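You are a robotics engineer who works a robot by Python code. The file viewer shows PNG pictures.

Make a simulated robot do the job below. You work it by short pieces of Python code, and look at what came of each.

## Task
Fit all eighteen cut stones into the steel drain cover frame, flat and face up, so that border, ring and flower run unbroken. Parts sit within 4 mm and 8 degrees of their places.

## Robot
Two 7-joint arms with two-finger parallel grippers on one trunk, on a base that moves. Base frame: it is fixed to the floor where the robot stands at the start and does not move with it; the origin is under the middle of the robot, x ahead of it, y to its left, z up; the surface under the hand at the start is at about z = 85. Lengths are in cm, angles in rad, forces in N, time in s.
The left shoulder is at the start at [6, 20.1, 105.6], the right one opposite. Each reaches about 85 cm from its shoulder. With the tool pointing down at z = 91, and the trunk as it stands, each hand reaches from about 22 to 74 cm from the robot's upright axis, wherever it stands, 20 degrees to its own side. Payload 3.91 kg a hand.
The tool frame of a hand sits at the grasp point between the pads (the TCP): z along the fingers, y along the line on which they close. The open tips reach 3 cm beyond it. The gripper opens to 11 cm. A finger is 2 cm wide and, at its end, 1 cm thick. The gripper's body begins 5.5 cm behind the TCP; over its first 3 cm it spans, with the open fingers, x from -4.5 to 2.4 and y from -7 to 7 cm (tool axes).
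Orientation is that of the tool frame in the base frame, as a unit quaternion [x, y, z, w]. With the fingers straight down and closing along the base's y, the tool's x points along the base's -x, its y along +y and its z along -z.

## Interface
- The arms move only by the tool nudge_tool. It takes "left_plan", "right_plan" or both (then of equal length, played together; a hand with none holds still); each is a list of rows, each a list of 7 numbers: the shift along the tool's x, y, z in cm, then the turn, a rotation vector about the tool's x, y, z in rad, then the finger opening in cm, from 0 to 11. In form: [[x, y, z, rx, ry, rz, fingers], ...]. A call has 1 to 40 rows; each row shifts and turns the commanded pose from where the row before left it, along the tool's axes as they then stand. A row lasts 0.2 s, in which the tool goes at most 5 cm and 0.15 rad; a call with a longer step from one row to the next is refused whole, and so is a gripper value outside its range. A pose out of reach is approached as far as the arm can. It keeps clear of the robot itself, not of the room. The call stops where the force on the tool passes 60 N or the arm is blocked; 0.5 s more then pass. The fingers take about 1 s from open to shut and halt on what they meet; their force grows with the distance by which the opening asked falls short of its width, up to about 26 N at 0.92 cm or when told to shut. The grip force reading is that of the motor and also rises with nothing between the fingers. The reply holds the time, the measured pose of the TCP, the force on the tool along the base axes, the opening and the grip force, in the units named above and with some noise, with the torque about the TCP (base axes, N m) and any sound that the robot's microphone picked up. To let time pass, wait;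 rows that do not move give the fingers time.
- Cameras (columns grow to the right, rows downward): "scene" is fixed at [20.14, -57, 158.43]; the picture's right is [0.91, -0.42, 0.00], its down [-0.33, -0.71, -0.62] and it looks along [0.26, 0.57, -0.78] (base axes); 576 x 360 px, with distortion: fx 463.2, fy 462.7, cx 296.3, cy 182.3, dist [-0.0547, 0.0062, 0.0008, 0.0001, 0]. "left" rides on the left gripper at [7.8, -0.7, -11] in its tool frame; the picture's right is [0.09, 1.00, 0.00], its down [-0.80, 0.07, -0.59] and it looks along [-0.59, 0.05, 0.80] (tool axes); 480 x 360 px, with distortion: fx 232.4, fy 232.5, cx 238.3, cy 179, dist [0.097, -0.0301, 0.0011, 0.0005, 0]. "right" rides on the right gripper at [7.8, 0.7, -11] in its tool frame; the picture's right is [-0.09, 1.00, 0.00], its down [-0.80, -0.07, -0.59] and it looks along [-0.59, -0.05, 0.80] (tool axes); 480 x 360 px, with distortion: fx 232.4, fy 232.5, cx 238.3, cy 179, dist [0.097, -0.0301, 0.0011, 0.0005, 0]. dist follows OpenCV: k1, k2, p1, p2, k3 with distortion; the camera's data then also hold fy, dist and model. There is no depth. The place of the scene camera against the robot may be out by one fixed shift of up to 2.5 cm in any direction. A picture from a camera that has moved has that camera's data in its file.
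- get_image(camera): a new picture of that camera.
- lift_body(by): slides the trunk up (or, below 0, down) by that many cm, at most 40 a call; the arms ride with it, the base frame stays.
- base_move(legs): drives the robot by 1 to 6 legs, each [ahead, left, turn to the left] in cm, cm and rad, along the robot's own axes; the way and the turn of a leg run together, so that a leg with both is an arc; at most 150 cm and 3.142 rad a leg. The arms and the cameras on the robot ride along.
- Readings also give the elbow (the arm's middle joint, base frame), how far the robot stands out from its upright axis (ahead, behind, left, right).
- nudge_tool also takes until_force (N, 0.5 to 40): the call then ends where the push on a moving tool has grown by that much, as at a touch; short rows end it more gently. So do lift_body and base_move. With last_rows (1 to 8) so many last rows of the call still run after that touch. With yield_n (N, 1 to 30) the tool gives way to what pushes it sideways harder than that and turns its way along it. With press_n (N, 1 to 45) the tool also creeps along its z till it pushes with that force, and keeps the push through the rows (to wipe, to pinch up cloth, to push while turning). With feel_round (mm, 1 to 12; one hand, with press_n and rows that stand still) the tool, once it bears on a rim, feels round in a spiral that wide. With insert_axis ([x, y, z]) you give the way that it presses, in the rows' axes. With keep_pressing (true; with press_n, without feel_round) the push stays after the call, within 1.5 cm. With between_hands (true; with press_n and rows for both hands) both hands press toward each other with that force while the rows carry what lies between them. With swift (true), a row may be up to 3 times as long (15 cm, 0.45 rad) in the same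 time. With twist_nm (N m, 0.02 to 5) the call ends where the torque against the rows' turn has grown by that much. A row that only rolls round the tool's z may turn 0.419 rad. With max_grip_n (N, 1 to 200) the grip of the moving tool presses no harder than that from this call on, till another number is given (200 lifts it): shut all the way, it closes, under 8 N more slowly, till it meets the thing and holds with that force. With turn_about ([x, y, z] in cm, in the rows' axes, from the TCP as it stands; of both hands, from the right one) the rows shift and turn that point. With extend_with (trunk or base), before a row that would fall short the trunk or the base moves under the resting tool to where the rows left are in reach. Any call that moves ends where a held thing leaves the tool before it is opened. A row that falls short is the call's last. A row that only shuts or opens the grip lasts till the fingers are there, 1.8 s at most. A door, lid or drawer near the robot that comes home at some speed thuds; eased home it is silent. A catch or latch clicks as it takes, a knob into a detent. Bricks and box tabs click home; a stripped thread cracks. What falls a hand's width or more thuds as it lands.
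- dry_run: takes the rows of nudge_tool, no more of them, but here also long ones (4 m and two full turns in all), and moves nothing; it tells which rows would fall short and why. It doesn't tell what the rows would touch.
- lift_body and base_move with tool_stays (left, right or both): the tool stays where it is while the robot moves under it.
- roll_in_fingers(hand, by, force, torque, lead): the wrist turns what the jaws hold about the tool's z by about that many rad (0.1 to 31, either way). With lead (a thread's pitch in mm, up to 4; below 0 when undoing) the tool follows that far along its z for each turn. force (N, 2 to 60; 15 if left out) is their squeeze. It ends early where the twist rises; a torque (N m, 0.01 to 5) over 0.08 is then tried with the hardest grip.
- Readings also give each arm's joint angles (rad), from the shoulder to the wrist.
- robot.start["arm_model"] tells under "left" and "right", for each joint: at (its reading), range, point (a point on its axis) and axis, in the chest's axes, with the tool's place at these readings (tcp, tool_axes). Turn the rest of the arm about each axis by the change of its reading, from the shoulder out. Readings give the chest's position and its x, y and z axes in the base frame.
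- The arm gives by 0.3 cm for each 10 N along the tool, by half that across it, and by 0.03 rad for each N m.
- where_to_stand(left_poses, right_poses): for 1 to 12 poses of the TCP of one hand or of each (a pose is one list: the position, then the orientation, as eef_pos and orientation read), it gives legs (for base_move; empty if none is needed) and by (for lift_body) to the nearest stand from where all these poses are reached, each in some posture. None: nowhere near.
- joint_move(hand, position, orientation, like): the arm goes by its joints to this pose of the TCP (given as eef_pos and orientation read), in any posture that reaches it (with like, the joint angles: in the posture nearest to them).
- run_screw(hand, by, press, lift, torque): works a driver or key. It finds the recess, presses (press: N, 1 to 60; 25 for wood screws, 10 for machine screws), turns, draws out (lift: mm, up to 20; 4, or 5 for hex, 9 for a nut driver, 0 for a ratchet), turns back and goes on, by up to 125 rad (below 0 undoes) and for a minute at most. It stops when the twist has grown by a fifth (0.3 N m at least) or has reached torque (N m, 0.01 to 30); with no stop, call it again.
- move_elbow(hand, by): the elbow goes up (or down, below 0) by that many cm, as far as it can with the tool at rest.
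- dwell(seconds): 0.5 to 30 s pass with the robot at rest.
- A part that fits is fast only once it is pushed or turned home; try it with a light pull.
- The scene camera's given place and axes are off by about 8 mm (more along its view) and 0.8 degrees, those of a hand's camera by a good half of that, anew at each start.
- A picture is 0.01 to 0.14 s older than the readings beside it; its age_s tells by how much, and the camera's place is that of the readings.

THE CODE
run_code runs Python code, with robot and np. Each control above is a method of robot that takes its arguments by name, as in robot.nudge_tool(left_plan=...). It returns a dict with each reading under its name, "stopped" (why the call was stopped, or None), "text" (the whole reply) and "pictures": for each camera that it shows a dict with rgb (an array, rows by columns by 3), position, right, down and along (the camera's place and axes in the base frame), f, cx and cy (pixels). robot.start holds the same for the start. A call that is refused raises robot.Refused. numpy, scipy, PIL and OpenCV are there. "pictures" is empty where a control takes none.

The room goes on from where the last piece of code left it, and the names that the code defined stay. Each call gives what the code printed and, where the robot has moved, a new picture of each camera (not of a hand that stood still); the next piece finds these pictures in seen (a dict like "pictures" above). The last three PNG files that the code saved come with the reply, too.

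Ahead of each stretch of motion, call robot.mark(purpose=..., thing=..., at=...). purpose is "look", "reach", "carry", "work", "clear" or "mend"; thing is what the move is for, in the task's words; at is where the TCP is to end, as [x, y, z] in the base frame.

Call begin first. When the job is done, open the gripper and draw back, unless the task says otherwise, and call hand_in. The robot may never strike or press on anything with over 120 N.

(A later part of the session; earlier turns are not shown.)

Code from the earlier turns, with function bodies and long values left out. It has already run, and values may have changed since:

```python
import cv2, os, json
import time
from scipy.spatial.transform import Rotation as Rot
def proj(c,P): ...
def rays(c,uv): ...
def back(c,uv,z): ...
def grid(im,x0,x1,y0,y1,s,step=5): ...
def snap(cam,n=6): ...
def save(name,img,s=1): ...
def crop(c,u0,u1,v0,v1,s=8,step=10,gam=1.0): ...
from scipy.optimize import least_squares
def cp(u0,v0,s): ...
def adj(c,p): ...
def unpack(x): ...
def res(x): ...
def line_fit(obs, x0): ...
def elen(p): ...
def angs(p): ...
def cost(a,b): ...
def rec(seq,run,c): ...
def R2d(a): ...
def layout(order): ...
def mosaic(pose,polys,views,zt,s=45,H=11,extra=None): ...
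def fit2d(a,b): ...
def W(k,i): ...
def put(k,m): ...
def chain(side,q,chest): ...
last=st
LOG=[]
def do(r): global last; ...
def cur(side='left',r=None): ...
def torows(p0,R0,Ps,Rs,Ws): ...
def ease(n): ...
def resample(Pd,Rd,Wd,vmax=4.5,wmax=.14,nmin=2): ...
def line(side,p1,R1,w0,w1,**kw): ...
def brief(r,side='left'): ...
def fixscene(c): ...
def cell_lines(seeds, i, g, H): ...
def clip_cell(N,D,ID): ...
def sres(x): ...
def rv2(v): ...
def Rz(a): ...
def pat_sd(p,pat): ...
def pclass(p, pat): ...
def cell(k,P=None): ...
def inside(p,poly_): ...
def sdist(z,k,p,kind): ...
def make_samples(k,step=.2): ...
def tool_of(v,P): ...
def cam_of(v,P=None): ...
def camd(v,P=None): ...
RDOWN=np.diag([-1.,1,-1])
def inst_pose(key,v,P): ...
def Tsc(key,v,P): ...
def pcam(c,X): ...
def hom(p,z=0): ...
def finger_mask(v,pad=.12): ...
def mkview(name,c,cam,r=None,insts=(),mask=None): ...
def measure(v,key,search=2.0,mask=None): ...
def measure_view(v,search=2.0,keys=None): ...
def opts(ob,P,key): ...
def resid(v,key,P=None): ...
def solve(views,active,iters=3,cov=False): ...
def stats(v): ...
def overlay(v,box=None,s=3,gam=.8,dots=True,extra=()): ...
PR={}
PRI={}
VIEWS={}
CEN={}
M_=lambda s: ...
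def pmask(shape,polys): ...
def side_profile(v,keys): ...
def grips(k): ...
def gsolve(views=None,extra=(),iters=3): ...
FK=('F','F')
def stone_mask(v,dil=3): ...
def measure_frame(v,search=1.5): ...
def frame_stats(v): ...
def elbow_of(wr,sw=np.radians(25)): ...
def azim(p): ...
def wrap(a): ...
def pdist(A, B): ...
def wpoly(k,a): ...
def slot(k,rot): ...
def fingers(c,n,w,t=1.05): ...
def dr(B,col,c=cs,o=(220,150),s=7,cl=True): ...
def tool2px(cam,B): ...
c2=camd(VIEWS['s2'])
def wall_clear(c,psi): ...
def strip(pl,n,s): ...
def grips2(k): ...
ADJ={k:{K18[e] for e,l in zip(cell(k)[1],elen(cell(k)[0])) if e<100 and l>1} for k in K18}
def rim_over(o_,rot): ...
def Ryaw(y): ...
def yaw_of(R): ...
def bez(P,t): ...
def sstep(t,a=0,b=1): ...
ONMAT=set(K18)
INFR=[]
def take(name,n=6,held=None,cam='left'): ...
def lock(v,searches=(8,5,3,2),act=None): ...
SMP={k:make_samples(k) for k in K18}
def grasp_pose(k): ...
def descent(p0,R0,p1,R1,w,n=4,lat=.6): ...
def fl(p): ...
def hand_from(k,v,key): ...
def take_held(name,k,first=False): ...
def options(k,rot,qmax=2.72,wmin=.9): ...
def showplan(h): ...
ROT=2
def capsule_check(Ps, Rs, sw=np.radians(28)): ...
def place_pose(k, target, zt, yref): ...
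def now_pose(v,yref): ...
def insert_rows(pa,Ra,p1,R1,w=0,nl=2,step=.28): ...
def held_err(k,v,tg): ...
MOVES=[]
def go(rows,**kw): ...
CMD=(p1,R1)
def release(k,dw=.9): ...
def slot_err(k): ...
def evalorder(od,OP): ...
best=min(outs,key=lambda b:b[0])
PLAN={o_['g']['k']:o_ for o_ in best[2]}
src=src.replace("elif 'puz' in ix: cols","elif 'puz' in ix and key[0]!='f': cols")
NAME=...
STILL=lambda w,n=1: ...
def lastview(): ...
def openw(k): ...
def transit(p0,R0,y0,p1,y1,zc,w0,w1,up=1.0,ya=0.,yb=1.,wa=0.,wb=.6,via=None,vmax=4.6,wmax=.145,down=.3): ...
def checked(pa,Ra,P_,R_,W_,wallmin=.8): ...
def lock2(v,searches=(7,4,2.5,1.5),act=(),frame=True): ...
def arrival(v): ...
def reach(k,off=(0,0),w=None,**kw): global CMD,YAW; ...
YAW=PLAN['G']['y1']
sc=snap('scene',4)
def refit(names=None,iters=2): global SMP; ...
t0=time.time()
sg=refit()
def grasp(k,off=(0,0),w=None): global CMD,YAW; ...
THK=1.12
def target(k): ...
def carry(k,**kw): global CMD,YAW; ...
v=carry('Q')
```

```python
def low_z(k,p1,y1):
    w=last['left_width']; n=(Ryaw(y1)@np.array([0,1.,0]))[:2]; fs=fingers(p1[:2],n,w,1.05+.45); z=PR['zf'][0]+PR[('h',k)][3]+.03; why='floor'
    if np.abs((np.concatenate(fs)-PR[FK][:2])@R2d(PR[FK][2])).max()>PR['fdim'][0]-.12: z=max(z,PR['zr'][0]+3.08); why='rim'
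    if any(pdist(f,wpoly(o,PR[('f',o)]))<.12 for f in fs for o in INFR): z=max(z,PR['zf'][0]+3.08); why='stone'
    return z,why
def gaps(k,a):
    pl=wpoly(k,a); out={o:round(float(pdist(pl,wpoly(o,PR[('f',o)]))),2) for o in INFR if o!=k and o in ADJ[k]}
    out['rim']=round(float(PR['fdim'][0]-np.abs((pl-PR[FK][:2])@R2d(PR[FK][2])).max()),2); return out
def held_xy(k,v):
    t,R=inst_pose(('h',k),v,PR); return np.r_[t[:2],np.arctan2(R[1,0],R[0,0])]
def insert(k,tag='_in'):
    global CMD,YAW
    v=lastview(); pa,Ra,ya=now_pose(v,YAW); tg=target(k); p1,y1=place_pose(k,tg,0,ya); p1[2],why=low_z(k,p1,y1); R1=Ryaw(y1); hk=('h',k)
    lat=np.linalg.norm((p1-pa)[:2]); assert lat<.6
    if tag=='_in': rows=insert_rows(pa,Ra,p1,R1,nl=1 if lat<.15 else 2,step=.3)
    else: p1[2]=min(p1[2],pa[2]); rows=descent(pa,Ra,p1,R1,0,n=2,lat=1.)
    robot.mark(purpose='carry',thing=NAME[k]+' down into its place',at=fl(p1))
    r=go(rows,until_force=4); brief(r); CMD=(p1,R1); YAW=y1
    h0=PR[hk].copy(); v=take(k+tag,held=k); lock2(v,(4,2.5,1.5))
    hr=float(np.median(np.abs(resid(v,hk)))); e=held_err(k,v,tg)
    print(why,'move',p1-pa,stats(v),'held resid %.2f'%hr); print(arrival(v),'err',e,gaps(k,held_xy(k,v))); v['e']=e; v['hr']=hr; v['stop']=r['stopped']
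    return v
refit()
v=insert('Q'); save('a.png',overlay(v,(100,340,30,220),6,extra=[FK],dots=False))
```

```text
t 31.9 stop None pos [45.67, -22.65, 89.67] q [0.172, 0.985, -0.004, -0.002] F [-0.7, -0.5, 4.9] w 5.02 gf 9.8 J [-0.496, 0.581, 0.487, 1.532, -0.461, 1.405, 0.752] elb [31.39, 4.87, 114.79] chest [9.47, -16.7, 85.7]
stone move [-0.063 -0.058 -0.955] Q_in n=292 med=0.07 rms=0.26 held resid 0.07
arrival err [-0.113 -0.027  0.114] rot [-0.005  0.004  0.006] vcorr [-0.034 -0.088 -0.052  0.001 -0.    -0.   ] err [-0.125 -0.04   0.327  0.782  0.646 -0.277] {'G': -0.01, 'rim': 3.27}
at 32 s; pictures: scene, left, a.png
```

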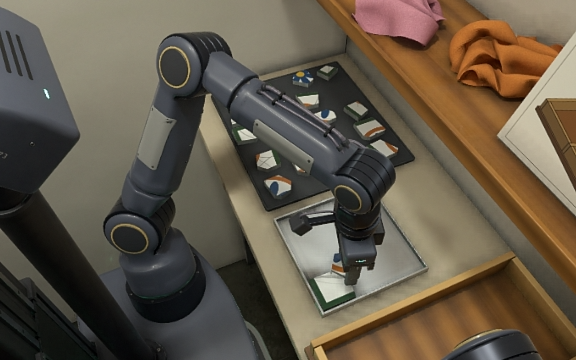

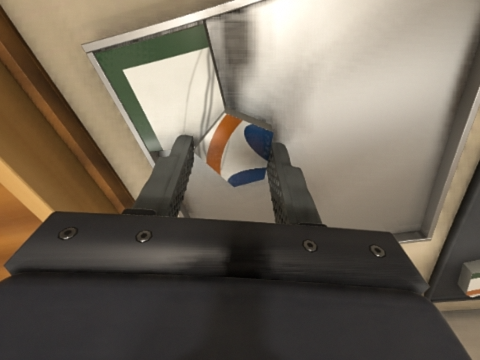

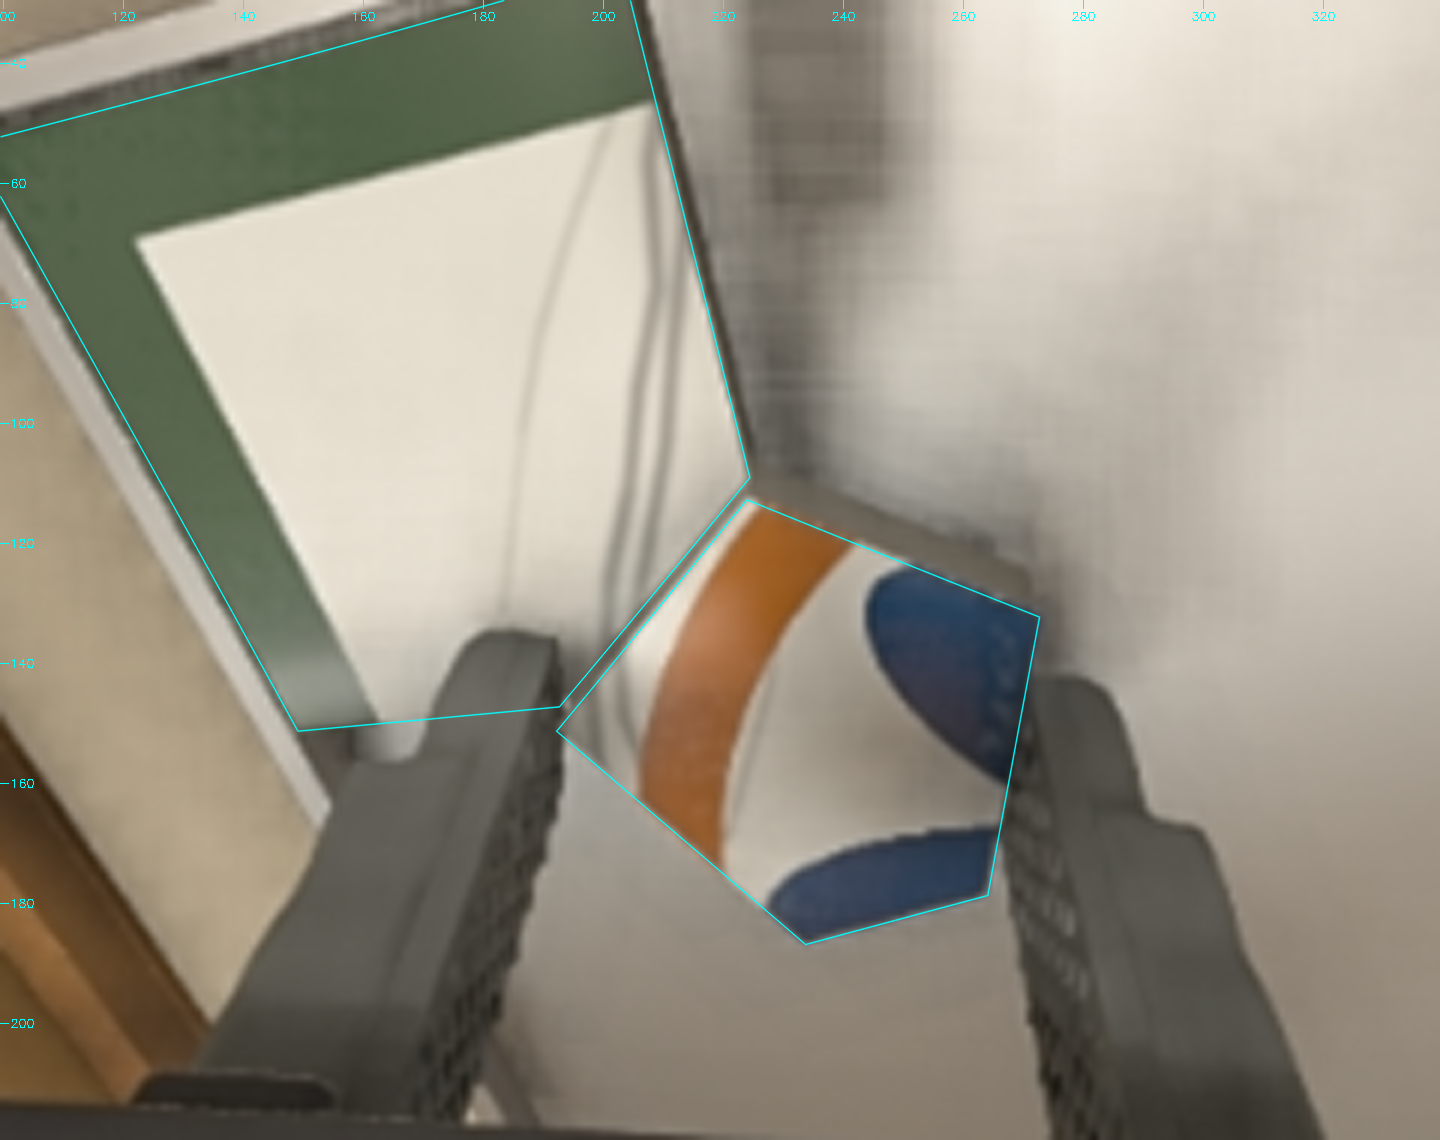

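```python
print(last['left_torque'],last['left_wrist_force'])
TIP=3.2
robot.mark(purpose='mend',thing='fingertip off the laid corner stone',at=fl(CMD[0]+[0,0,.2]))
r=go([[0,0,-.1,0,0,0,0],[0,0,-.1,0,0,0,0]]+STILL(0,2)); brief(r); print(r['left_torque']); CMD=(CMD[0]+[0,0,.2],CMD[1])
v=take('Q_in2',held='Q'); lock2(v,(4,2.5,1.5)); print(stats(v),{a:round(float(np.median(np.abs(resid(v,a)))),2) for a in v['obs']},arrival(v),held_err('Q',v,target('Q')),gaps('Q',held_xy('Q',v)),tool_of(v,PR)[0][2]-PR['zf'])
```

```text
[-0.2, 0.12, 0.0] [-0.7, -0.5, 4.9]
t 32.8 stop None pos [45.69, -22.56, 89.75] q [0.171, 0.985, -0.002, -0.001] F [-0.1, 1.1, -1.2] w 5.03 gf 10.0 J [-0.496, 0.579, 0.487, 1.532, -0.463, 1.408, 0.752] elb [31.42, 4.94, 115.39] chest [9.48, -16.71, 85.69]
[-0.03, 0.03, -0.02]
Q_in2 n=299 med=0.07 rms=0.28 {('f', 'G'): 0.08, ('h', 'Q'): 0.07, ('F', 'F'): 0.06} arrival err [-0.069  0.033 -0.078] rot [-0.003  0.003  0.007] vcorr [ 0.056 -0.053  0.107  0.001  0.    -0.001] [-0.08   0.028  0.397  0.791  0.612 -0.427] {'G': 0.07, 'rim': 3.34} [3.202]
at 33 s; pictures: scene
```

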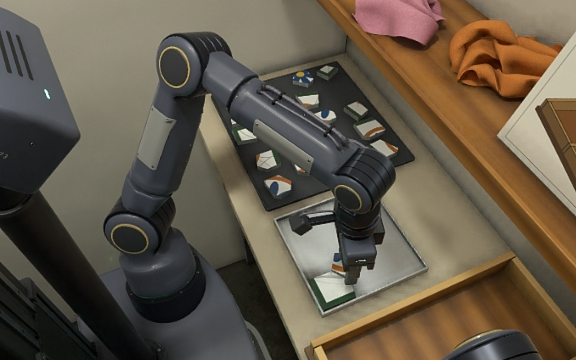

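```python
src=src.replace("((3+pad,0,1.0),(.3,-5,1.75))","((3.2+pad,0,1.0),(.5,-5,1.75))"); exec(src)
DEPTH=.30   # in the fit's tool frame; the tips reach 0.2 farther
def low_z(k,p1,y1):
    w=last['left_width']; n=(Ryaw(y1)@np.array([0,1.,0]))[:2]; fs=fingers(p1[:2],n,w,1.05+.45); z=PR['zf'][0]+PR[('h',k)][3]+.05; why='floor'
    if np.abs((np.concatenate(fs)-PR[FK][:2])@R2d(PR[FK][2])).max()>PR['fdim'][0]-.12: z=max(z,PR['zr'][0]+TIP+.1); why='rim'
    if any(pdist(f,wpoly(o,PR[('f',o)]))<.12 for f in fs for o in INFR): z=max(z,PR['zf'][0]+TIP+.1); why='stone'
    return z,why
def release(k,dw=.9,fix=False,dz=0):
    global CMD,YAW
    v0=lastview(); w=last['left_width']+dw; a=held_xy(k,v0); pa,Ra,ya=now_pose(v0,YAW); rows=[]; p1=pa.copy(); R1=Ra
    if fix:
        tg=target(k); R1=Rz(wrap(tg[2]-a[2]))@Ra; hh=PR[('h',k)]; p1=np.r_[tg[:2]-(R1@np.array([hh[0],hh[1],hh[3]]))[:2],pa[2]+dz]; a=tg.copy()
        rows=torows(pa,Ra,[p1],[R1],[0])+STILL(0)
    robot.mark(purpose='clear',thing=NAME[k],at=fl(p1))
    r=go(rows+STILL(w)); brief(r); CMD=(p1,R1)
    PR[('f',k)]=a.copy(); INFR.append(k); v=take(k+'_rel'); vk=('v',v['name'])
    PR[vk]=np.r_[p1-v['pt'],Rot.from_matrix(R1@v['Rt'].T).as_rotvec()]
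    lock2(v,(4,2.5,1.5),[('f',k)]); refit()
    print(stats(v),{o[1]:round(float(np.median(np.abs(resid(v,o)))),2) for o in v['obs']},'zf',PR['zf'],'zr',PR['zr'])
    print('placed',k,slot_err(k),'moved on release',PR[('f',k)][:2]-a[:2],gaps(k,PR[('f',k)]))
    return v
v=release('Q',fix=True,dz=.06); print(slot_err('G')); save('a.png',overlay(v,(80,340,20,220),6,extra=[FK],dots=False))
```

```text
t 34.0 stop None pos [45.79, -22.71, 89.7] q [0.177, 0.984, -0.001, -0.003] F [0.1, -0.3, -0.5] w 5.91 gf 0.0 J [-0.496, 0.585, 0.487, 1.525, -0.463, 1.414, 0.744] elb [31.98, 4.76, 115.17] chest [9.48, -16.71, 85.69]
Q_rel n=316 med=0.13 rms=0.25 {'G': 0.12, 'Q': 0.11, 'F': 0.2} zf [86.362] zr [86.241]
placed Q [-0.021  0.147  0.302] moved on release [-0.021  0.154] {'G': 0.18, 'rim': 3.46}
[ 0.016  0.003 -0.549]
at 34 s; pictures: scene, left, a.png
```

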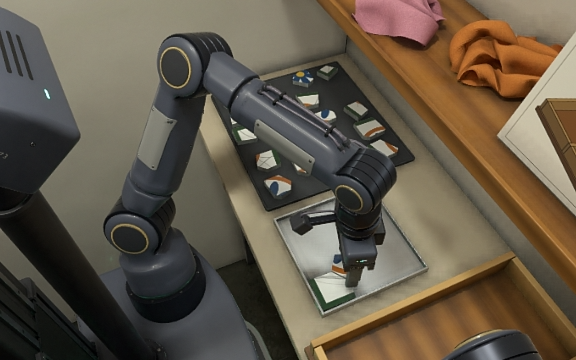

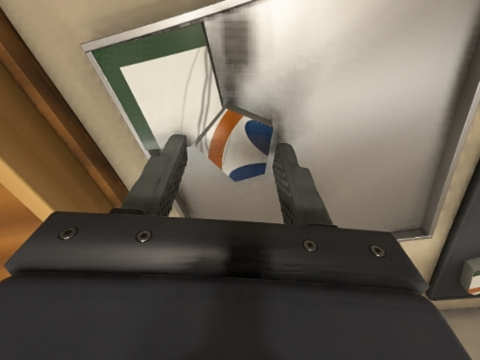

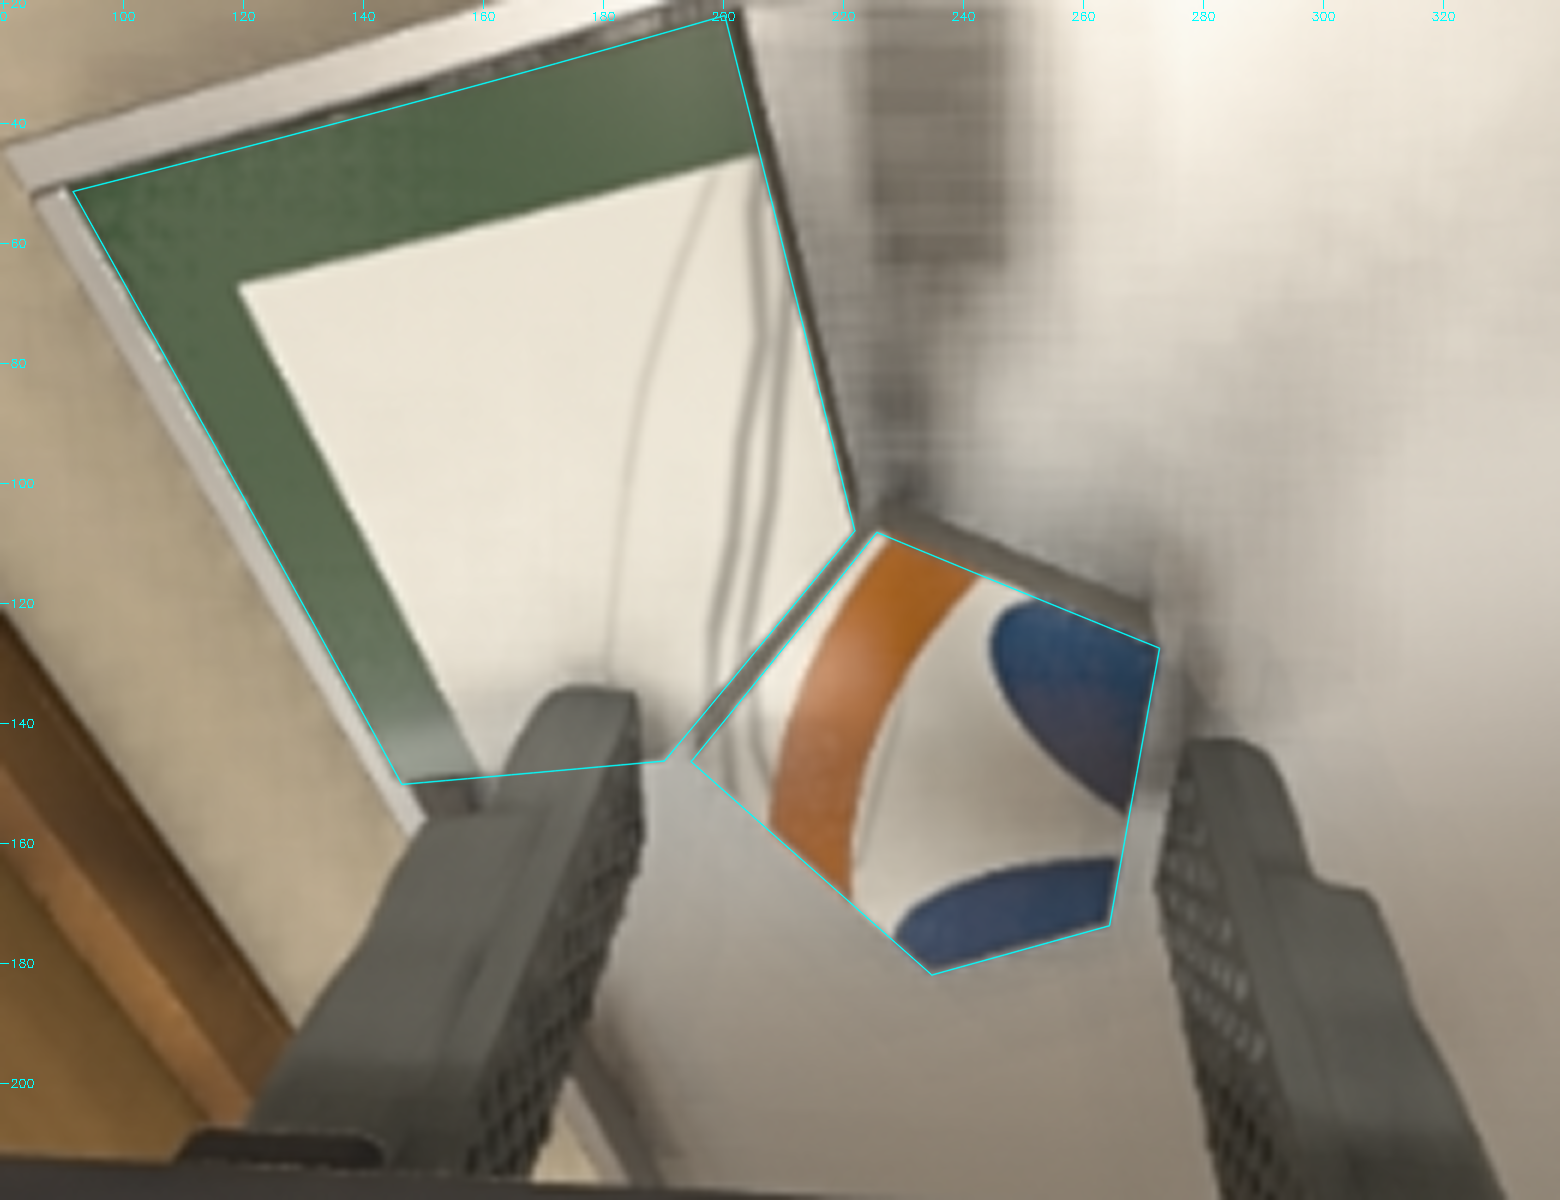

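```python
EPOCH=[0]
def new_epoch(k,keep,kind='f'):
    EPOCH[0]+=1; old=(kind,k,EPOCH[0]); key=(kind,k); PR[old]=PR[key].copy()
    for vv in VIEWS.values():
        if vv['name'] in keep: continue
        if key in vv['insts']: vv['insts'][vv['insts'].index(key)]=old
        if key in vv['obs']: vv['obs'][old]=vv['obs'].pop(key)
    return old
old=new_epoch('G',['Q_rel'])
sv=mkview('sQ',snap('scene',12),'scene',insts=[('f','G')])
for it in range(3):
    measure_view(v,2); measure_frame(v,2.5); sg=refit()
print(stats(v),{o[1]:round(float(np.median(np.abs(resid(v,o)))),2) for o in v['obs']},frame_stats(v),'zf',PR['zf'],'zr',PR['zr'],arrival(v))
print('G before',PR[old]-slot('G',ROT),'G',slot_err('G'),'Q',slot_err('Q'),gaps('G',PR[('f','G')]),sg[('f','G')])
VIEWS.pop('sQ')
a=crop(VIEWS['Q_in2']['c'],70,240,10,170,5,20); b=crop(v['c'],70,240,10,170,5,20); save('a.png',np.hstack([a,b]))
```

```text
Q_rel n=337 med=0.09 rms=0.37 {'G': 0.1, 'Q': 0.09, 'F': 0.07} {10: (41, -0.01), 11: (20, -1.2), 31: (3, 1.11)} zf [86.396] zr [86.229] arrival err [ 0.004 -0.019 -0.027] rot [ 0.001  0.003 -0.002] vcorr [-0.    -0.025 -0.041 -0.001 -0.001  0.   ]
G before [ 0.011  0.02  -0.006] G [-0.004 -0.069 -1.342] Q [ 0.005  0.032 -0.142] {'Q': 0.19, 'rim': 0.04} [0.069 0.04  0.002]
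at 34 s; pictures: a.png
```

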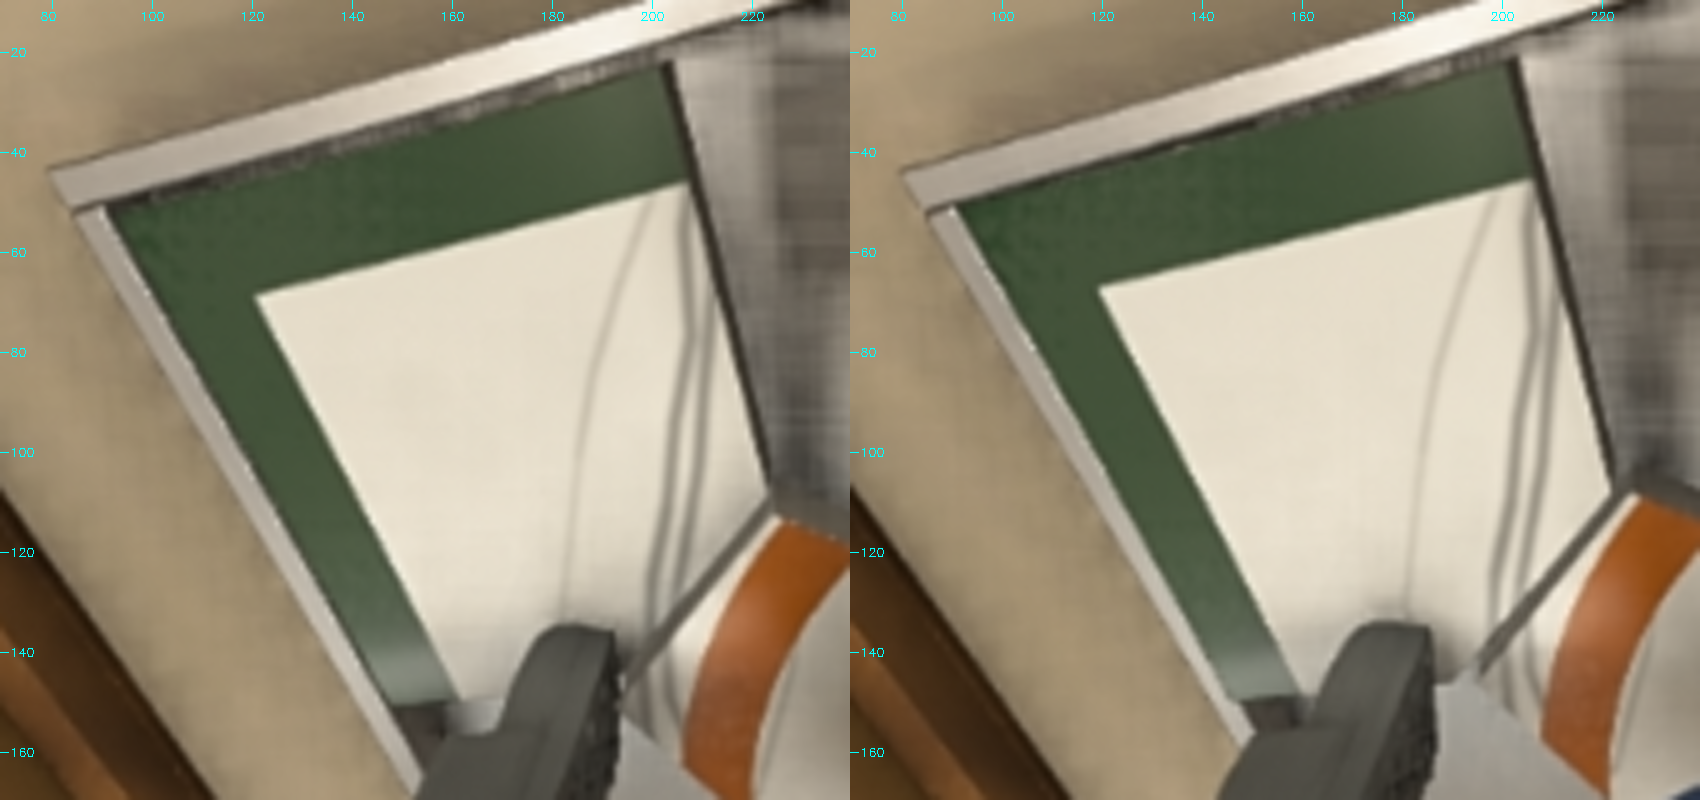

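```python
TIP=3.25; DEPTH=.25
def chain_rows(p,R,rows):
    for r_ in rows: p=p+R@r_[:3]; R=R@rv2(r_[3:6])
    return p,R
def view_at(i):
    t_=LOG[i]['time_s']; c=[v for v in VIEWS.values() if v.get('read',{}).get('time_s')==t_]; return c[-1] if c else None
def chain_fit(m0=0,verbose=True):
    pa,Ra=tool_of(view_at(MOVES[m0][0]),PR)
    def run(x):
        p,R=pa+x[:3],rv2(x[3:])@Ra; out=[]
        for j in range(m0,len(MOVES)):
            if j>m0: p,R=chain_rows(p,R,MOVES[j][1])
            v=view_at(MOVES[j][0])
            if v is not None:
                pt,Rt=tool_of(v,PR); out.append((v['name'],pt-p,Rot.from_matrix(Rt@R.T).as_rotvec()))
        return out,p,R
    o=least_squares(lambda x:np.concatenate([np.r_[a/.07,b/.004] for _,a,b in run(x)[0]]),np.zeros(6))
    out,p,R=run(o.x)
    if verbose:
        for n,a,b in out: print('%-8s'%n,a,b*1000)
    return p,R
chain_fit()
```

```text
G_in2    [-0.06   0.042 -0.062] [ 1.797 -3.808  5.23 ]
G_rel    [-0.064  0.011 -0.084] [ 1.41  -3.488 -2.907]
Q_pre    [ 0.011 -0.051 -0.027] [2.524 2.6   2.163]
Q_grip   [ 0.007 -0.039  0.012] [-0.349  5.238  0.522]
Q_hov    [0.085 0.009 0.058] [ 1.146 -3.383 -2.891]
Q_in     [-0.024 -0.017  0.171] [-4.14   0.63   2.837]
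Q_in2    [ 0.02   0.043 -0.021] [-1.479  0.017  4.013]
Q_rel    [ 0.026  0.001 -0.048] [-0.285  2.921  1.611]
at 34 s; pictures: none, as the robot has not moved
```

```python
M0=[0]
def start_pose(al):
    for j in range(len(MOVES)):
        if LOG[MOVES[j][0]]['stopped'] is not None: M0[0]=max(M0[0],j)
    p,R=chain_fit(max(M0[0],len(MOVES)-14),False); pt,Rt=tool_of(lastview(),PR)
    assert np.linalg.norm(pt-p)<.4,(pt-p)
    p=p+al*(pt-p); R=rv2(.4*al*Rot.from_matrix(Rt@R.T).as_rotvec())@R
    return p,R,YAW+wrap(yaw_of(R)-YAW)
def target(k):
    s=slot(k,ROT); nb=[wpoly(o,PR[('f',o)]) for o in INFR if o in ADJ[k] and o!=k]
    def f(x):
        pl=wpoly(k,s+x*[1,1,.3]); g=[pdist(pl,q) for q in nb]+[PR['fdim'][0]-.02-np.abs((pl-PR[FK][:2])@R2d(PR[FK][2])).max()]
        return np.r_[x,2*np.maximum(0,.13-np.array(g))]
    return s+least_squares(f,np.zeros(3),diff_step=None).x*[1,1,.3]
def reach(k,off=(0,0),w=None,wallmin=.8,**kw):
    global CMD,YAW
    pa,Ra,ya=start_pose(0); p1,y1=grasp_pose(k); p1[2]=PR['zm'][0]+TIP+.9; p1[:2]+=off; w=w or openw(k)
    P_,R_,W_=transit(pa,Ra,ya,p1,y1,91.0,last['left_width'],w,up=.7,down=.1,**kw); rows=checked(pa,Ra,P_,R_,W_,wallmin)
    robot.mark(purpose='reach',thing=NAME[k],at=fl(p1))
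    r=go(rows); brief(r); CMD=(p1,Ryaw(y1)); YAW=y1; assert r['stopped'] is None
    v=take(k+'_pre'); lock2(v); m0=PR[('m',k)].copy(); solve([v],[('m',k)],2); dm=PR[('m',k)]-m0; PR[('m',k)]=m0; v['dm']=dm
    if np.abs(dm[:2]).max()<.1: refit()
    print(stats(v),arrival(v),'stone moved',dm)
    return v
def grasp(k,off=(0,0),w=None):
    global CMD,YAW
    v=lastview(); pa,Ra,ya=start_pose(.6); p1,y1=grasp_pose(k); p1[:2]+=off; R1=Ryaw(y1); w=w or openw(k)
    assert np.abs(v.get('dm',np.zeros(3))[:2]).max()<.1 and np.linalg.norm((p1-pa)[:2])<.8
    rows=descent(pa,Ra,p1,R1,w,n=3,lat=.7)+STILL(w)+STILL(0)
    robot.mark(purpose='reach',thing=NAME[k],at=fl(p1))
    r=go(rows,max_grip_n=12); brief(r); CMD=(p1,R1); YAW=y1; assert r['stopped'] is None
    ONMAT.discard(k); v=take(k+'_grip',held=k); hk=('h',k)
    PR[hk]=hand_from(k,v,('m',k)); g=PLAN[k]['g']; cc=(RDOWN@Rz(PR[hk][2]))[:2,:2]@g['c']; PR[hk][1]=-cc[1]
    h0=PR[hk].copy(); PRI[hk]=(h0,np.array([1,1,.3,.3,.02,.02])); lock2(v,(8,6,4,2.5,1.5),[hk]); v['hr']=float(np.median(np.abs(resid(v,hk))))
    print(stats(v),arrival(v),'held',PR[hk],'change',PR[hk]-h0,'width model %.2f'%g['w'],len(v['obs'][hk]['p']),'%.2f'%v['hr'])
    assert abs(r['left_width']-g['w'])<.3 and r['left_finger_force']>6 and v['hr']<.2 and np.abs(PR[hk][4:]).max()<.04 and PR[hk][3]<2.92
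    return v
def carry(k,wallmin=.8,**kw):
    global CMD,YAW
    vg=lastview(); pa,Ra,ya=start_pose(0); hk=('h',k)
    p1,y1=place_pose(k,target(k),PR['zf'][0]+THK+.35,PLAN[k]['y1'])
    zc=PR['zm'][0]+PR[hk][3]+THK+.7
    P_,R_,W_=transit(pa,Ra,ya,p1,y1,zc,0,0,up=1.3,down=.15,**kw); rows=checked(pa,Ra,P_,R_,W_,wallmin)
    robot.mark(purpose='carry',thing=NAME[k]+' to its place in the frame',at=fl(p1))
    r=go(rows); brief(r); CMD=(p1,Ryaw(y1)); YAW=y1; assert r['stopped'] is None
    vg['obs'].pop(hk,None); vg['xmask']=stone_mask(vg); vg['insts'].remove(hk)
    h0=PR[hk].copy(); h0[4:]*=.5; PRI[hk]=(h0,np.array([.15,.15,.03,.08,.01,.01]))
    v=take(k+'_hov',held=k); lock2(v,(6,4,2.5,1.5),[hk]); refit()
    print(stats(v),{a[1]:(len(ob['p']),round(float(np.median(np.abs(resid(v,a)))),2)) for a,ob in v['obs'].items()},frame_stats(v)); print(arrival(v),'held',PR[hk],'change',PR[hk]-h0,'err',held_err(k,v,target(k)))
    return v
def insert(k,tag='_in'):
    global CMD,YAW
    v=lastview(); pa,Ra,ya=start_pose(.55 if tag=='_in' else 1); tg=target(k); p1,y1=place_pose(k,tg,0,ya); p1[2],why=low_z(k,p1,y1); R1=Ryaw(y1); hk=('h',k)
    lat=np.linalg.norm((p1-pa)[:2]); assert lat<.6
    rows=insert_rows(pa,Ra,p1,R1,nl=1 if lat<.15 else 2,step=.3)
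    robot.mark(purpose='carry',thing=NAME[k]+' down into its place',at=fl(p1))
    r=go(rows,until_force=4); brief(r); CMD=(p1,R1); YAW=y1
    v=take(k+tag,held=k); lock2(v,(4,2.5,1.5))
    hr=float(np.median(np.abs(resid(v,hk)))); e=held_err(k,v,tg)
    print(why,'move',p1-pa,'torque',r['left_torque'],stats(v),{a[1]:round(float(np.median(np.abs(resid(v,a)))),2) for a in v['obs']}); print(arrival(v),'err',e,gaps(k,held_xy(k,v)),'TCP over tops %.2f'%(tool_of(v,PR)[0][2]-PR['zf'][0])); v['e']=e; v['hr']=hr; v['stop']=r['stopped']; v['why']=why
    return v
def release(k,dw=.8,fix=False,dz=0):
    global CMD,YAW
    v0=lastview(); w=last['left_width']+dw; a=held_xy(k,v0); pa,Ra,ya=now_pose(v0,YAW); rows=[]; p1=pa.copy(); R1=Ra
    if fix:
        tg=target(k); R1=Rz(.6*wrap(tg[2]-a[2]))@Ra; hh=PR[('h',k)]; p1=np.r_[tg[:2]-(R1@np.array([hh[0],hh[1],hh[3]]))[:2],pa[2]+dz]; a=tg.copy()
        rows=torows(pa,Ra,[p1],[R1],[0])+STILL(0)
    robot.mark(purpose='clear',thing=NAME[k],at=fl(p1))
    r=go(rows+STILL(w)); brief(r); CMD=(p1,R1)
    PR[('f',k)]=a.copy(); INFR.append(k); v=take(k+'_rel'); vk=('v',v['name'])
    PR[vk]=np.r_[p1-v['pt'],Rot.from_matrix(R1@v['Rt'].T).as_rotvec()]
    lock2(v,(4,2.5,1.5),[('f',k)]); moved_check(v,k); refit()
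    print(stats(v),{o[1]:round(float(np.median(np.abs(resid(v,o)))),2) for o in v['obs']},'zf',PR['zf'],'zr',PR['zr'])
    print('placed',k,slot_err(k),'moved on release',PR[('f',k)][:2]-a[:2],gaps(k,PR[('f',k)]))
    return v
def moved_check(v,k=None):
    # stones that do not agree with earlier pictures get a fresh pose
    vk=('v',v['name']); ks=[a for a in v['obs'] if a[0]=='f' and a[1]!=k and len(v['obs'][a]['p'])>40]
    keep={a:PR[a].copy() for a in ks}; kv=PR[vk].copy(); kk=PR[('f',k)].copy() if k else None
    for a in ks: PRI[a]=(keep[a].copy(),np.array([.04,.04,.012]))
    solve([v],[vk]+ks+([('f',k)] if k else []),3); d={a:PR[a]-keep[a] for a in ks}
    for a in ks: PR[a]=keep[a]; PRI.pop(a)
    mv=[a for a in ks if np.linalg.norm(d[a][:2])+2.5*abs(d[a][2])>.055]
    for a in mv: new_epoch(a[1],[v['name']]); PR[a]=PR[a]+d[a]; print('SHIFTED',a[1],d[a])
    if mv: lock2(v,(2,1.5),mv+([('f',k)] if k else []))
    else: solve([v],[vk]+([('f',k)] if k else []),3)
k='J'; reach(k); grasp(k); v=carry(k); save('a.png',overlay(v,s=3,extra=[FK]))
```

```text
11 rows {'shelf': 1.5, 'wall': 13.1, 'elbow': 15.8, 'q7': 0.7} every row is in reach
t 37.2 stop None pos [58.23, 0.91, 90.67] q [0.427, 0.904, 0.0, 0.002] F [0.4, -0.3, 0.3] w 7.6 gf 0.1 J [0.079, 0.464, 0.497, 1.388, -0.539, 1.492, -0.415] elb [30.21, 14.95, 113.66] chest [9.5, -16.66, 85.67]
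J_pre n=336 med=0.06 rms=0.20 arrival err [-0.056  0.042  0.034] rot [-0.003 -0.     0.002] vcorr [-0.066  0.027 -0.02  -0.     0.001  0.   ] stone moved [0. 0. 0.]
t 41.7 stop None pos [58.51, 0.85, 89.17] q [0.427, 0.904, 0.001, 0.0] F [0.1, 0.2, -0.2] w 0.0 gf 20.6 J [0.082, 0.476, 0.485, 1.419, -0.55, 1.45, -0.407] elb [31.05, 15.07, 113.53] chest [9.51, -16.66, 85.67]
J_grip n=404 med=0.07 rms=0.22 arrival err [ 0.124 -0.003 -0.11 ] rot [ 0.002 -0.001  0.003] vcorr [ 0.126 -0.061  0.1   -0.     0.002 -0.001] held [0.594 0.974 1.955 2.582 0.001 0.   ] change [0.64  0.861 0.389 0.042 0.001 0.   ] width model 6.28 7 0.17
Traceback (most recent call last):
  File "code45", line 88, in <module>
    k='J'; reach(k); grasp(k); v=carry(k); save('a.png',overlay(v,s=3,extra=[FK]))
                     ~~~~~^^^
  File "code45", line 37, in grasp
    assert abs(r['left_width']-g['w'])<.3 and r['left_finger_force']>6 and v['hr']<.2 and np.abs(PR[hk][4:]).max()<.04 and PR[hk][3]<2.92
           ^^^^^^^^^^^^^^^^^^^^^^^^^^^^^^^^^^^^^^^^^^^^^^^^^^^^^^^^^^^^^^^^^^^^^^^^^^^^^^^^^^^^^^^^^^^^^^^^^^^^^^^^^^^^^^^^^^^^^^^^^^^^^^
AssertionError
at 42 s; pictures: scene, left
```

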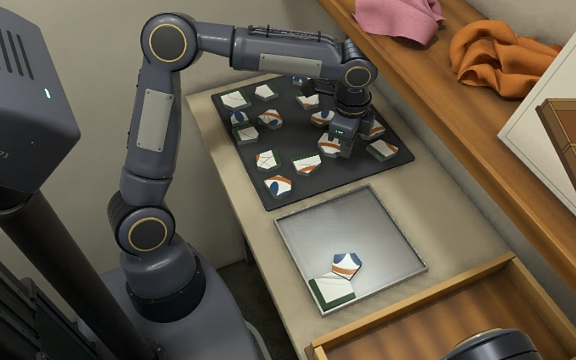

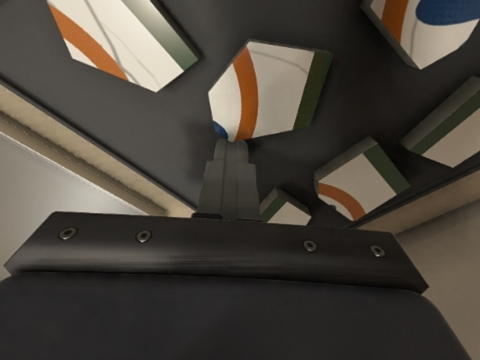

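```python
print(last['text'])
vg=VIEWS['J_grip']; vp=VIEWS['J_pre']; g=PLAN['J']['g']; a=PR[('m','J')]
print(g,a)
im=overlay(vp,(130,350,50,220),6,dots=False); pt,Rt=tool_of(vg,PR); cp_=camd(vp)
for f in fingers(pt[:2],(Rt@[0,1,0])[:2],g['w']):
    u=(proj(cp_,np.c_[f,np.full(4,PR['zm'][0])])-[130,50]+.5)*6; cv2.polylines(im,[u.astype(np.int32)],True,(255,0,0),1)
save('a.png',im); save('b.png',crop(vg['c'],130,350,20,220,6,20,.7))
```

```text
time_s: 41.7
left_eef_pos: [58.51, 0.85, 89.17]
left_orientation: [0.427, 0.904, 0.001, 0.0]
left_wrist_force: [0.1, 0.2, -0.2]
left_mean force: [0.03, -0.19, 0.08]
left_torque: [0.0, 0.0, -0.03]
left_width: 0.0
left_finger_force: 20.6
left_joint angles: [0.082, 0.476, 0.485, 1.419, -0.55, 1.45, -0.407]
left_elbow: [31.05, 15.07, 113.53]
right_eef_pos: [37.4, -52.76, 104.09]
right_orientation: [-0.002, 1.0, 0.0, -0.001]
right_wrist_force: [0.1, -1.3, -0.6]
right_mean force: [-0.04, -0.01, 0.08]
right_torque: [0.0, 0.0, -0.02]
right_width: 10.99
right_finger_force: 0.1
right_joint angles: [0.021, -0.239, -0.038, 1.506, -0.372, 1.834, -0.162]
right_elbow: [7.57, -48.06, 116.43]
left joints allow a turn about the tool's z of: [2.793, -3.665]
trunk travel left (down, up): [-30.0, 29.0]
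robot x, y, heading: [9.71, -16.58, 0.0]
stands out: [55.0, 28.7, 39.4, 43.2]
chest position: [9.51, -16.66, 85.67]
chest axes: [[1.0, 0.004, -0.0014], [-0.004, 1.0, 0.0003], [0.0014, -0.0003, 1.0]]
{'k': 'J', 'edge': 2, 'sc': np.float64(0.9823287087203613), 'ty': 'vtx m0.95 u0.1', 's': np.float64(1.7763568394002505e-15), 'w': np.float64(6.281311909952077), 'n': array([ 1., -0.]), 'c': array([-0.113,  0.   ])} [58.609  0.968  0.687]
at 42 s; pictures: a.png, b.png
```

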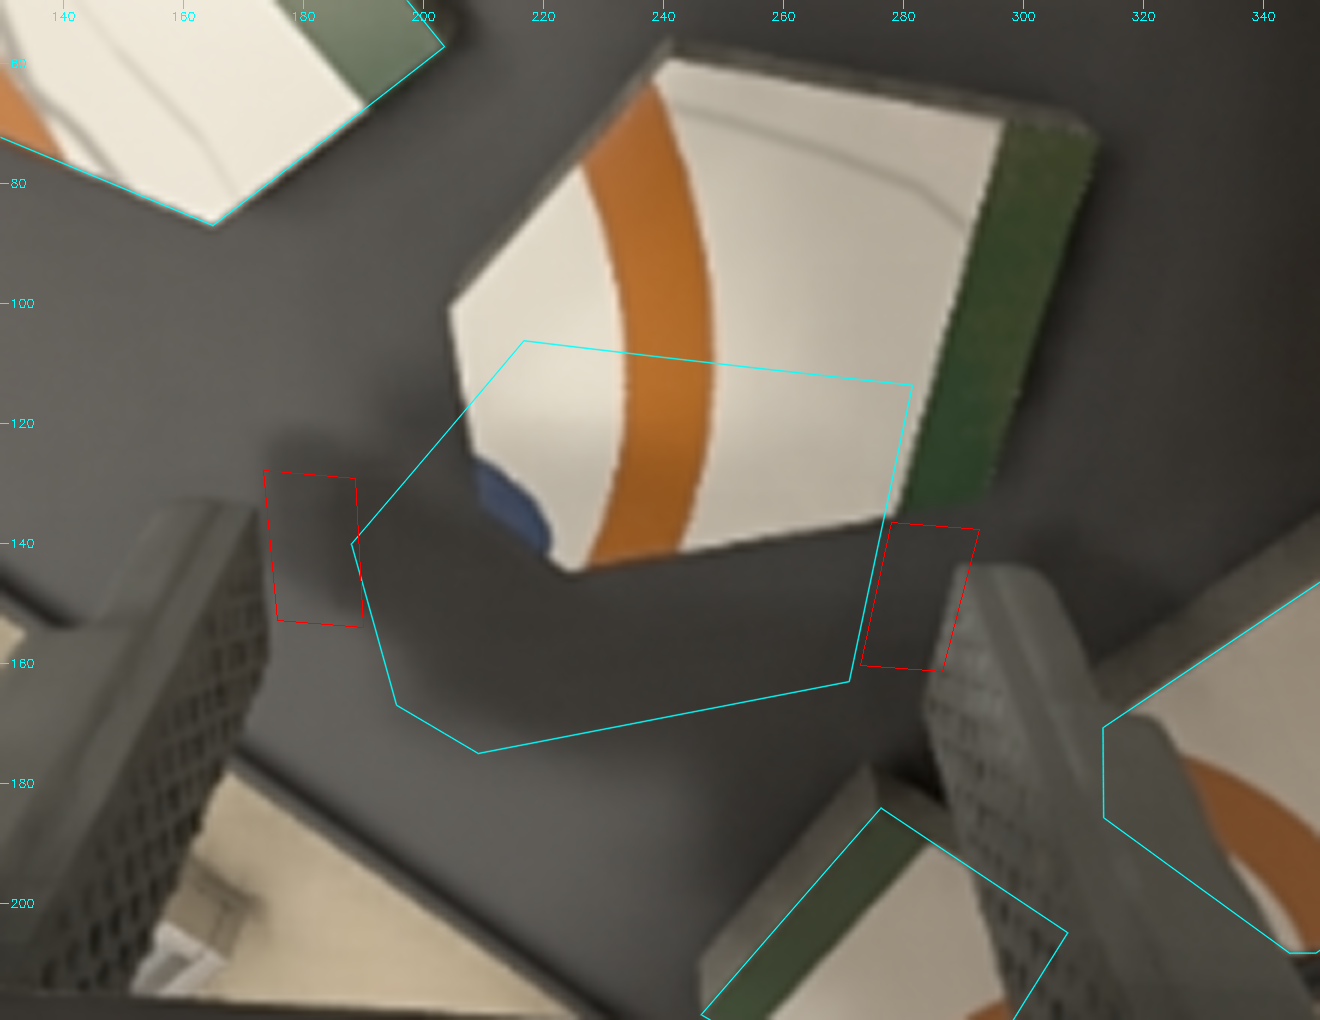

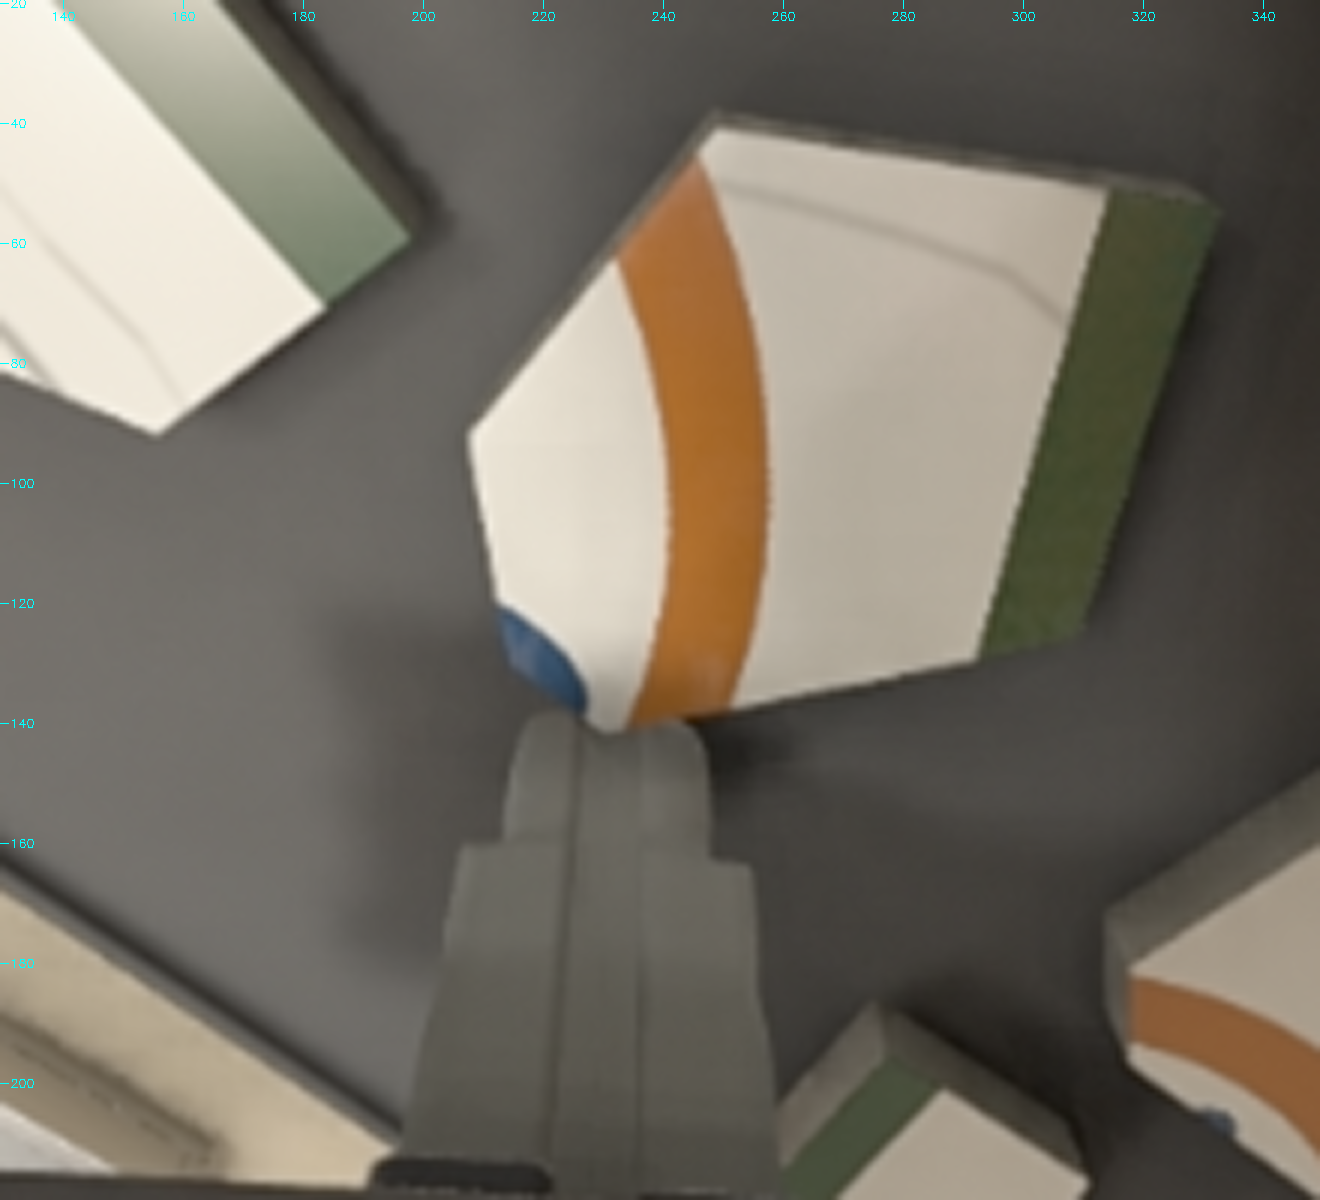

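```python
k='J'; ONMAT.add(k); hk=('h',k); vg['obs'].pop(hk,None); vg['insts'].remove(hk); vg['insts'].append(('m',k)); PR.pop(hk); PRI.pop(hk)
old=new_epoch(k,['J_pre','J_grip'],'m')
q=back(camd(vp),[(240.5,59),(312,73),(224,145),(204,100.5)],PR['zm'][0])[:,:2]
pl=SMP[k]['poly']-CEN[k]; u=pcam(vp['c'],hom(pl)@Tsc(old,vp,PR).T); print(u)
idx=[int(np.argmin(np.linalg.norm(u-np.array(x),axis=1))) for x in [(216,106),(281,113),(209,175),(188,140)]]
th,t_=fit2d(pl[idx],q); PR[('m',k)]=np.r_[t_,th]; print('resid',pl[idx]@R2d(th).T+t_-q)
for vv in (vp,vg): lock2(vv,(4,2.5,1.5),[('m',k)])
refit(); print(PR[old],PR[('m',k)],PR[('m',k)]-PR[old],[(stats(vv),len(vv['obs'][('m',k)]['p']),np.median(np.abs(resid(vv,('m',k))))) for vv in (vp,vg)])
for n in ('G_pre','G_grip','G_hov','Q_pre','Q_grip','Q_hov','Q_in','Q_rel'):
    vv=VIEWS[n]; print(n,len(vv['obs'][old]['p']) if old in vv['obs'] else None)
sv=mkview('sJ',snap('scene',8),'scene',insts=M_(sorted(ONMAT))+[('f',o) for o in INFR]); VIEWS.pop('sJ')
save('a.png',overlay(sv,(200,440,50,330),5,dots=False,extra=[old]))
sc['position']=c2['position']; svq=dict(sv); svq['c']=sc
save('b.png',overlay(svq,(280,420,80,190),9,dots=False,extra=[old]))
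save('c.png',overlay(VIEWS['Q_grip'],(0,160,130,230),8,dots=False,extra=[('m','J')]))
```

```text
[[195.598 167.038]
 [209.21  175.082]
 [271.041 163.105]
 [281.586 113.72 ]
 [216.82  106.29 ]
 [188.082 140.171]]
resid [[ 0.025 -0.015]
 [-0.011  0.025]
 [-0.038 -0.004]
 [ 0.023 -0.006]]
Traceback (most recent call last):
  File "code47", line 9, in <module>
    refit(); print(PR[old],PR[('m',k)],PR[('m',k)]-PR[old],[(stats(vv),len(vv['obs'][('m',k)]['p']),np.median(np.abs(resid(vv,('m',k))))) for vv in (vp,vg)])
                                                                           ~~~~~~~~~^^^^^^^^^
KeyError: ('m', 'J')
at 42 s; pictures: none, as the robot has not moved
```

```python
print(PR[old],PR[('m',k)],PR[('m',k)]-PR[old])
for vv in (vp,vg): print(vv['name'],vv['insts'],{a:len(o_['p']) for a,o_ in vv['obs'].items()},PR[('v',vv['name'])])
for n in ('G_pre','G_grip','G_hov','Q_pre','Q_grip','Q_hov','Q_in','Q_rel'):
    vv=VIEWS[n]; print(n,len(vv['obs'][old]['p']) if old in vv['obs'] else None)
sv=mkview('sJ',snap('scene',8),'scene',insts=M_(sorted(ONMAT))+[('f',o) for o in INFR]); VIEWS.pop('sJ')
save('a.png',overlay(sv,(200,440,50,330),5,dots=False,extra=[old]))
svq=dict(sv); svq['c']=sc
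save('b.png',overlay(svq,(280,420,80,190),9,dots=False,extra=[old]))
save('c.png',np.vstack([overlay(vp,s=3),overlay(vg,s=3)]))
```

```text
[58.604  0.987  0.689] [57.749  3.855  0.636] [-0.855  2.868 -0.053]
J_pre [('m', 'A'), ('m', 'B'), ('m', 'C'), ('m', 'D'), ('m', 'E'), ('m', 'F'), ('m', 'H'), ('m', 'I'), ('m', 'J'), ('m', 'K'), ('m', 'L'), ('m', 'M'), ('m', 'N'), ('m', 'O'), ('m', 'P'), ('m', 'R'), ('f', 'G'), ('f', 'Q')] {('m', 'F'): 97, ('m', 'K'): 64, ('m', 'N'): 12, ('m', 'O'): 60, ('m', 'P'): 45, ('F', 'F'): 58, ('m', 'J'): 166} [-0.082  0.035 -0.029 -0.001  0.     0.   ]
J_grip [('m', 'A'), ('m', 'B'), ('m', 'C'), ('m', 'D'), ('m', 'E'), ('m', 'F'), ('m', 'H'), ('m', 'I'), ('m', 'K'), ('m', 'L'), ('m', 'M'), ('m', 'N'), ('m', 'O'), ('m', 'P'), ('m', 'R'), ('f', 'G'), ('f', 'Q'), ('m', 'J')] {('m', 'F'): 96, ('m', 'K'): 55, ('m', 'N'): 14, ('m', 'O'): 120, ('m', 'P'): 34, ('F', 'F'): 78} [ 0.11  -0.053  0.093 -0.001  0.002 -0.001]
G_pre 11
G_grip None
G_hov None
Q_pre 18
Q_grip None
Q_hov None
Q_in None
Q_rel None
at 42 s; pictures: a.png, b.png, c.png
```

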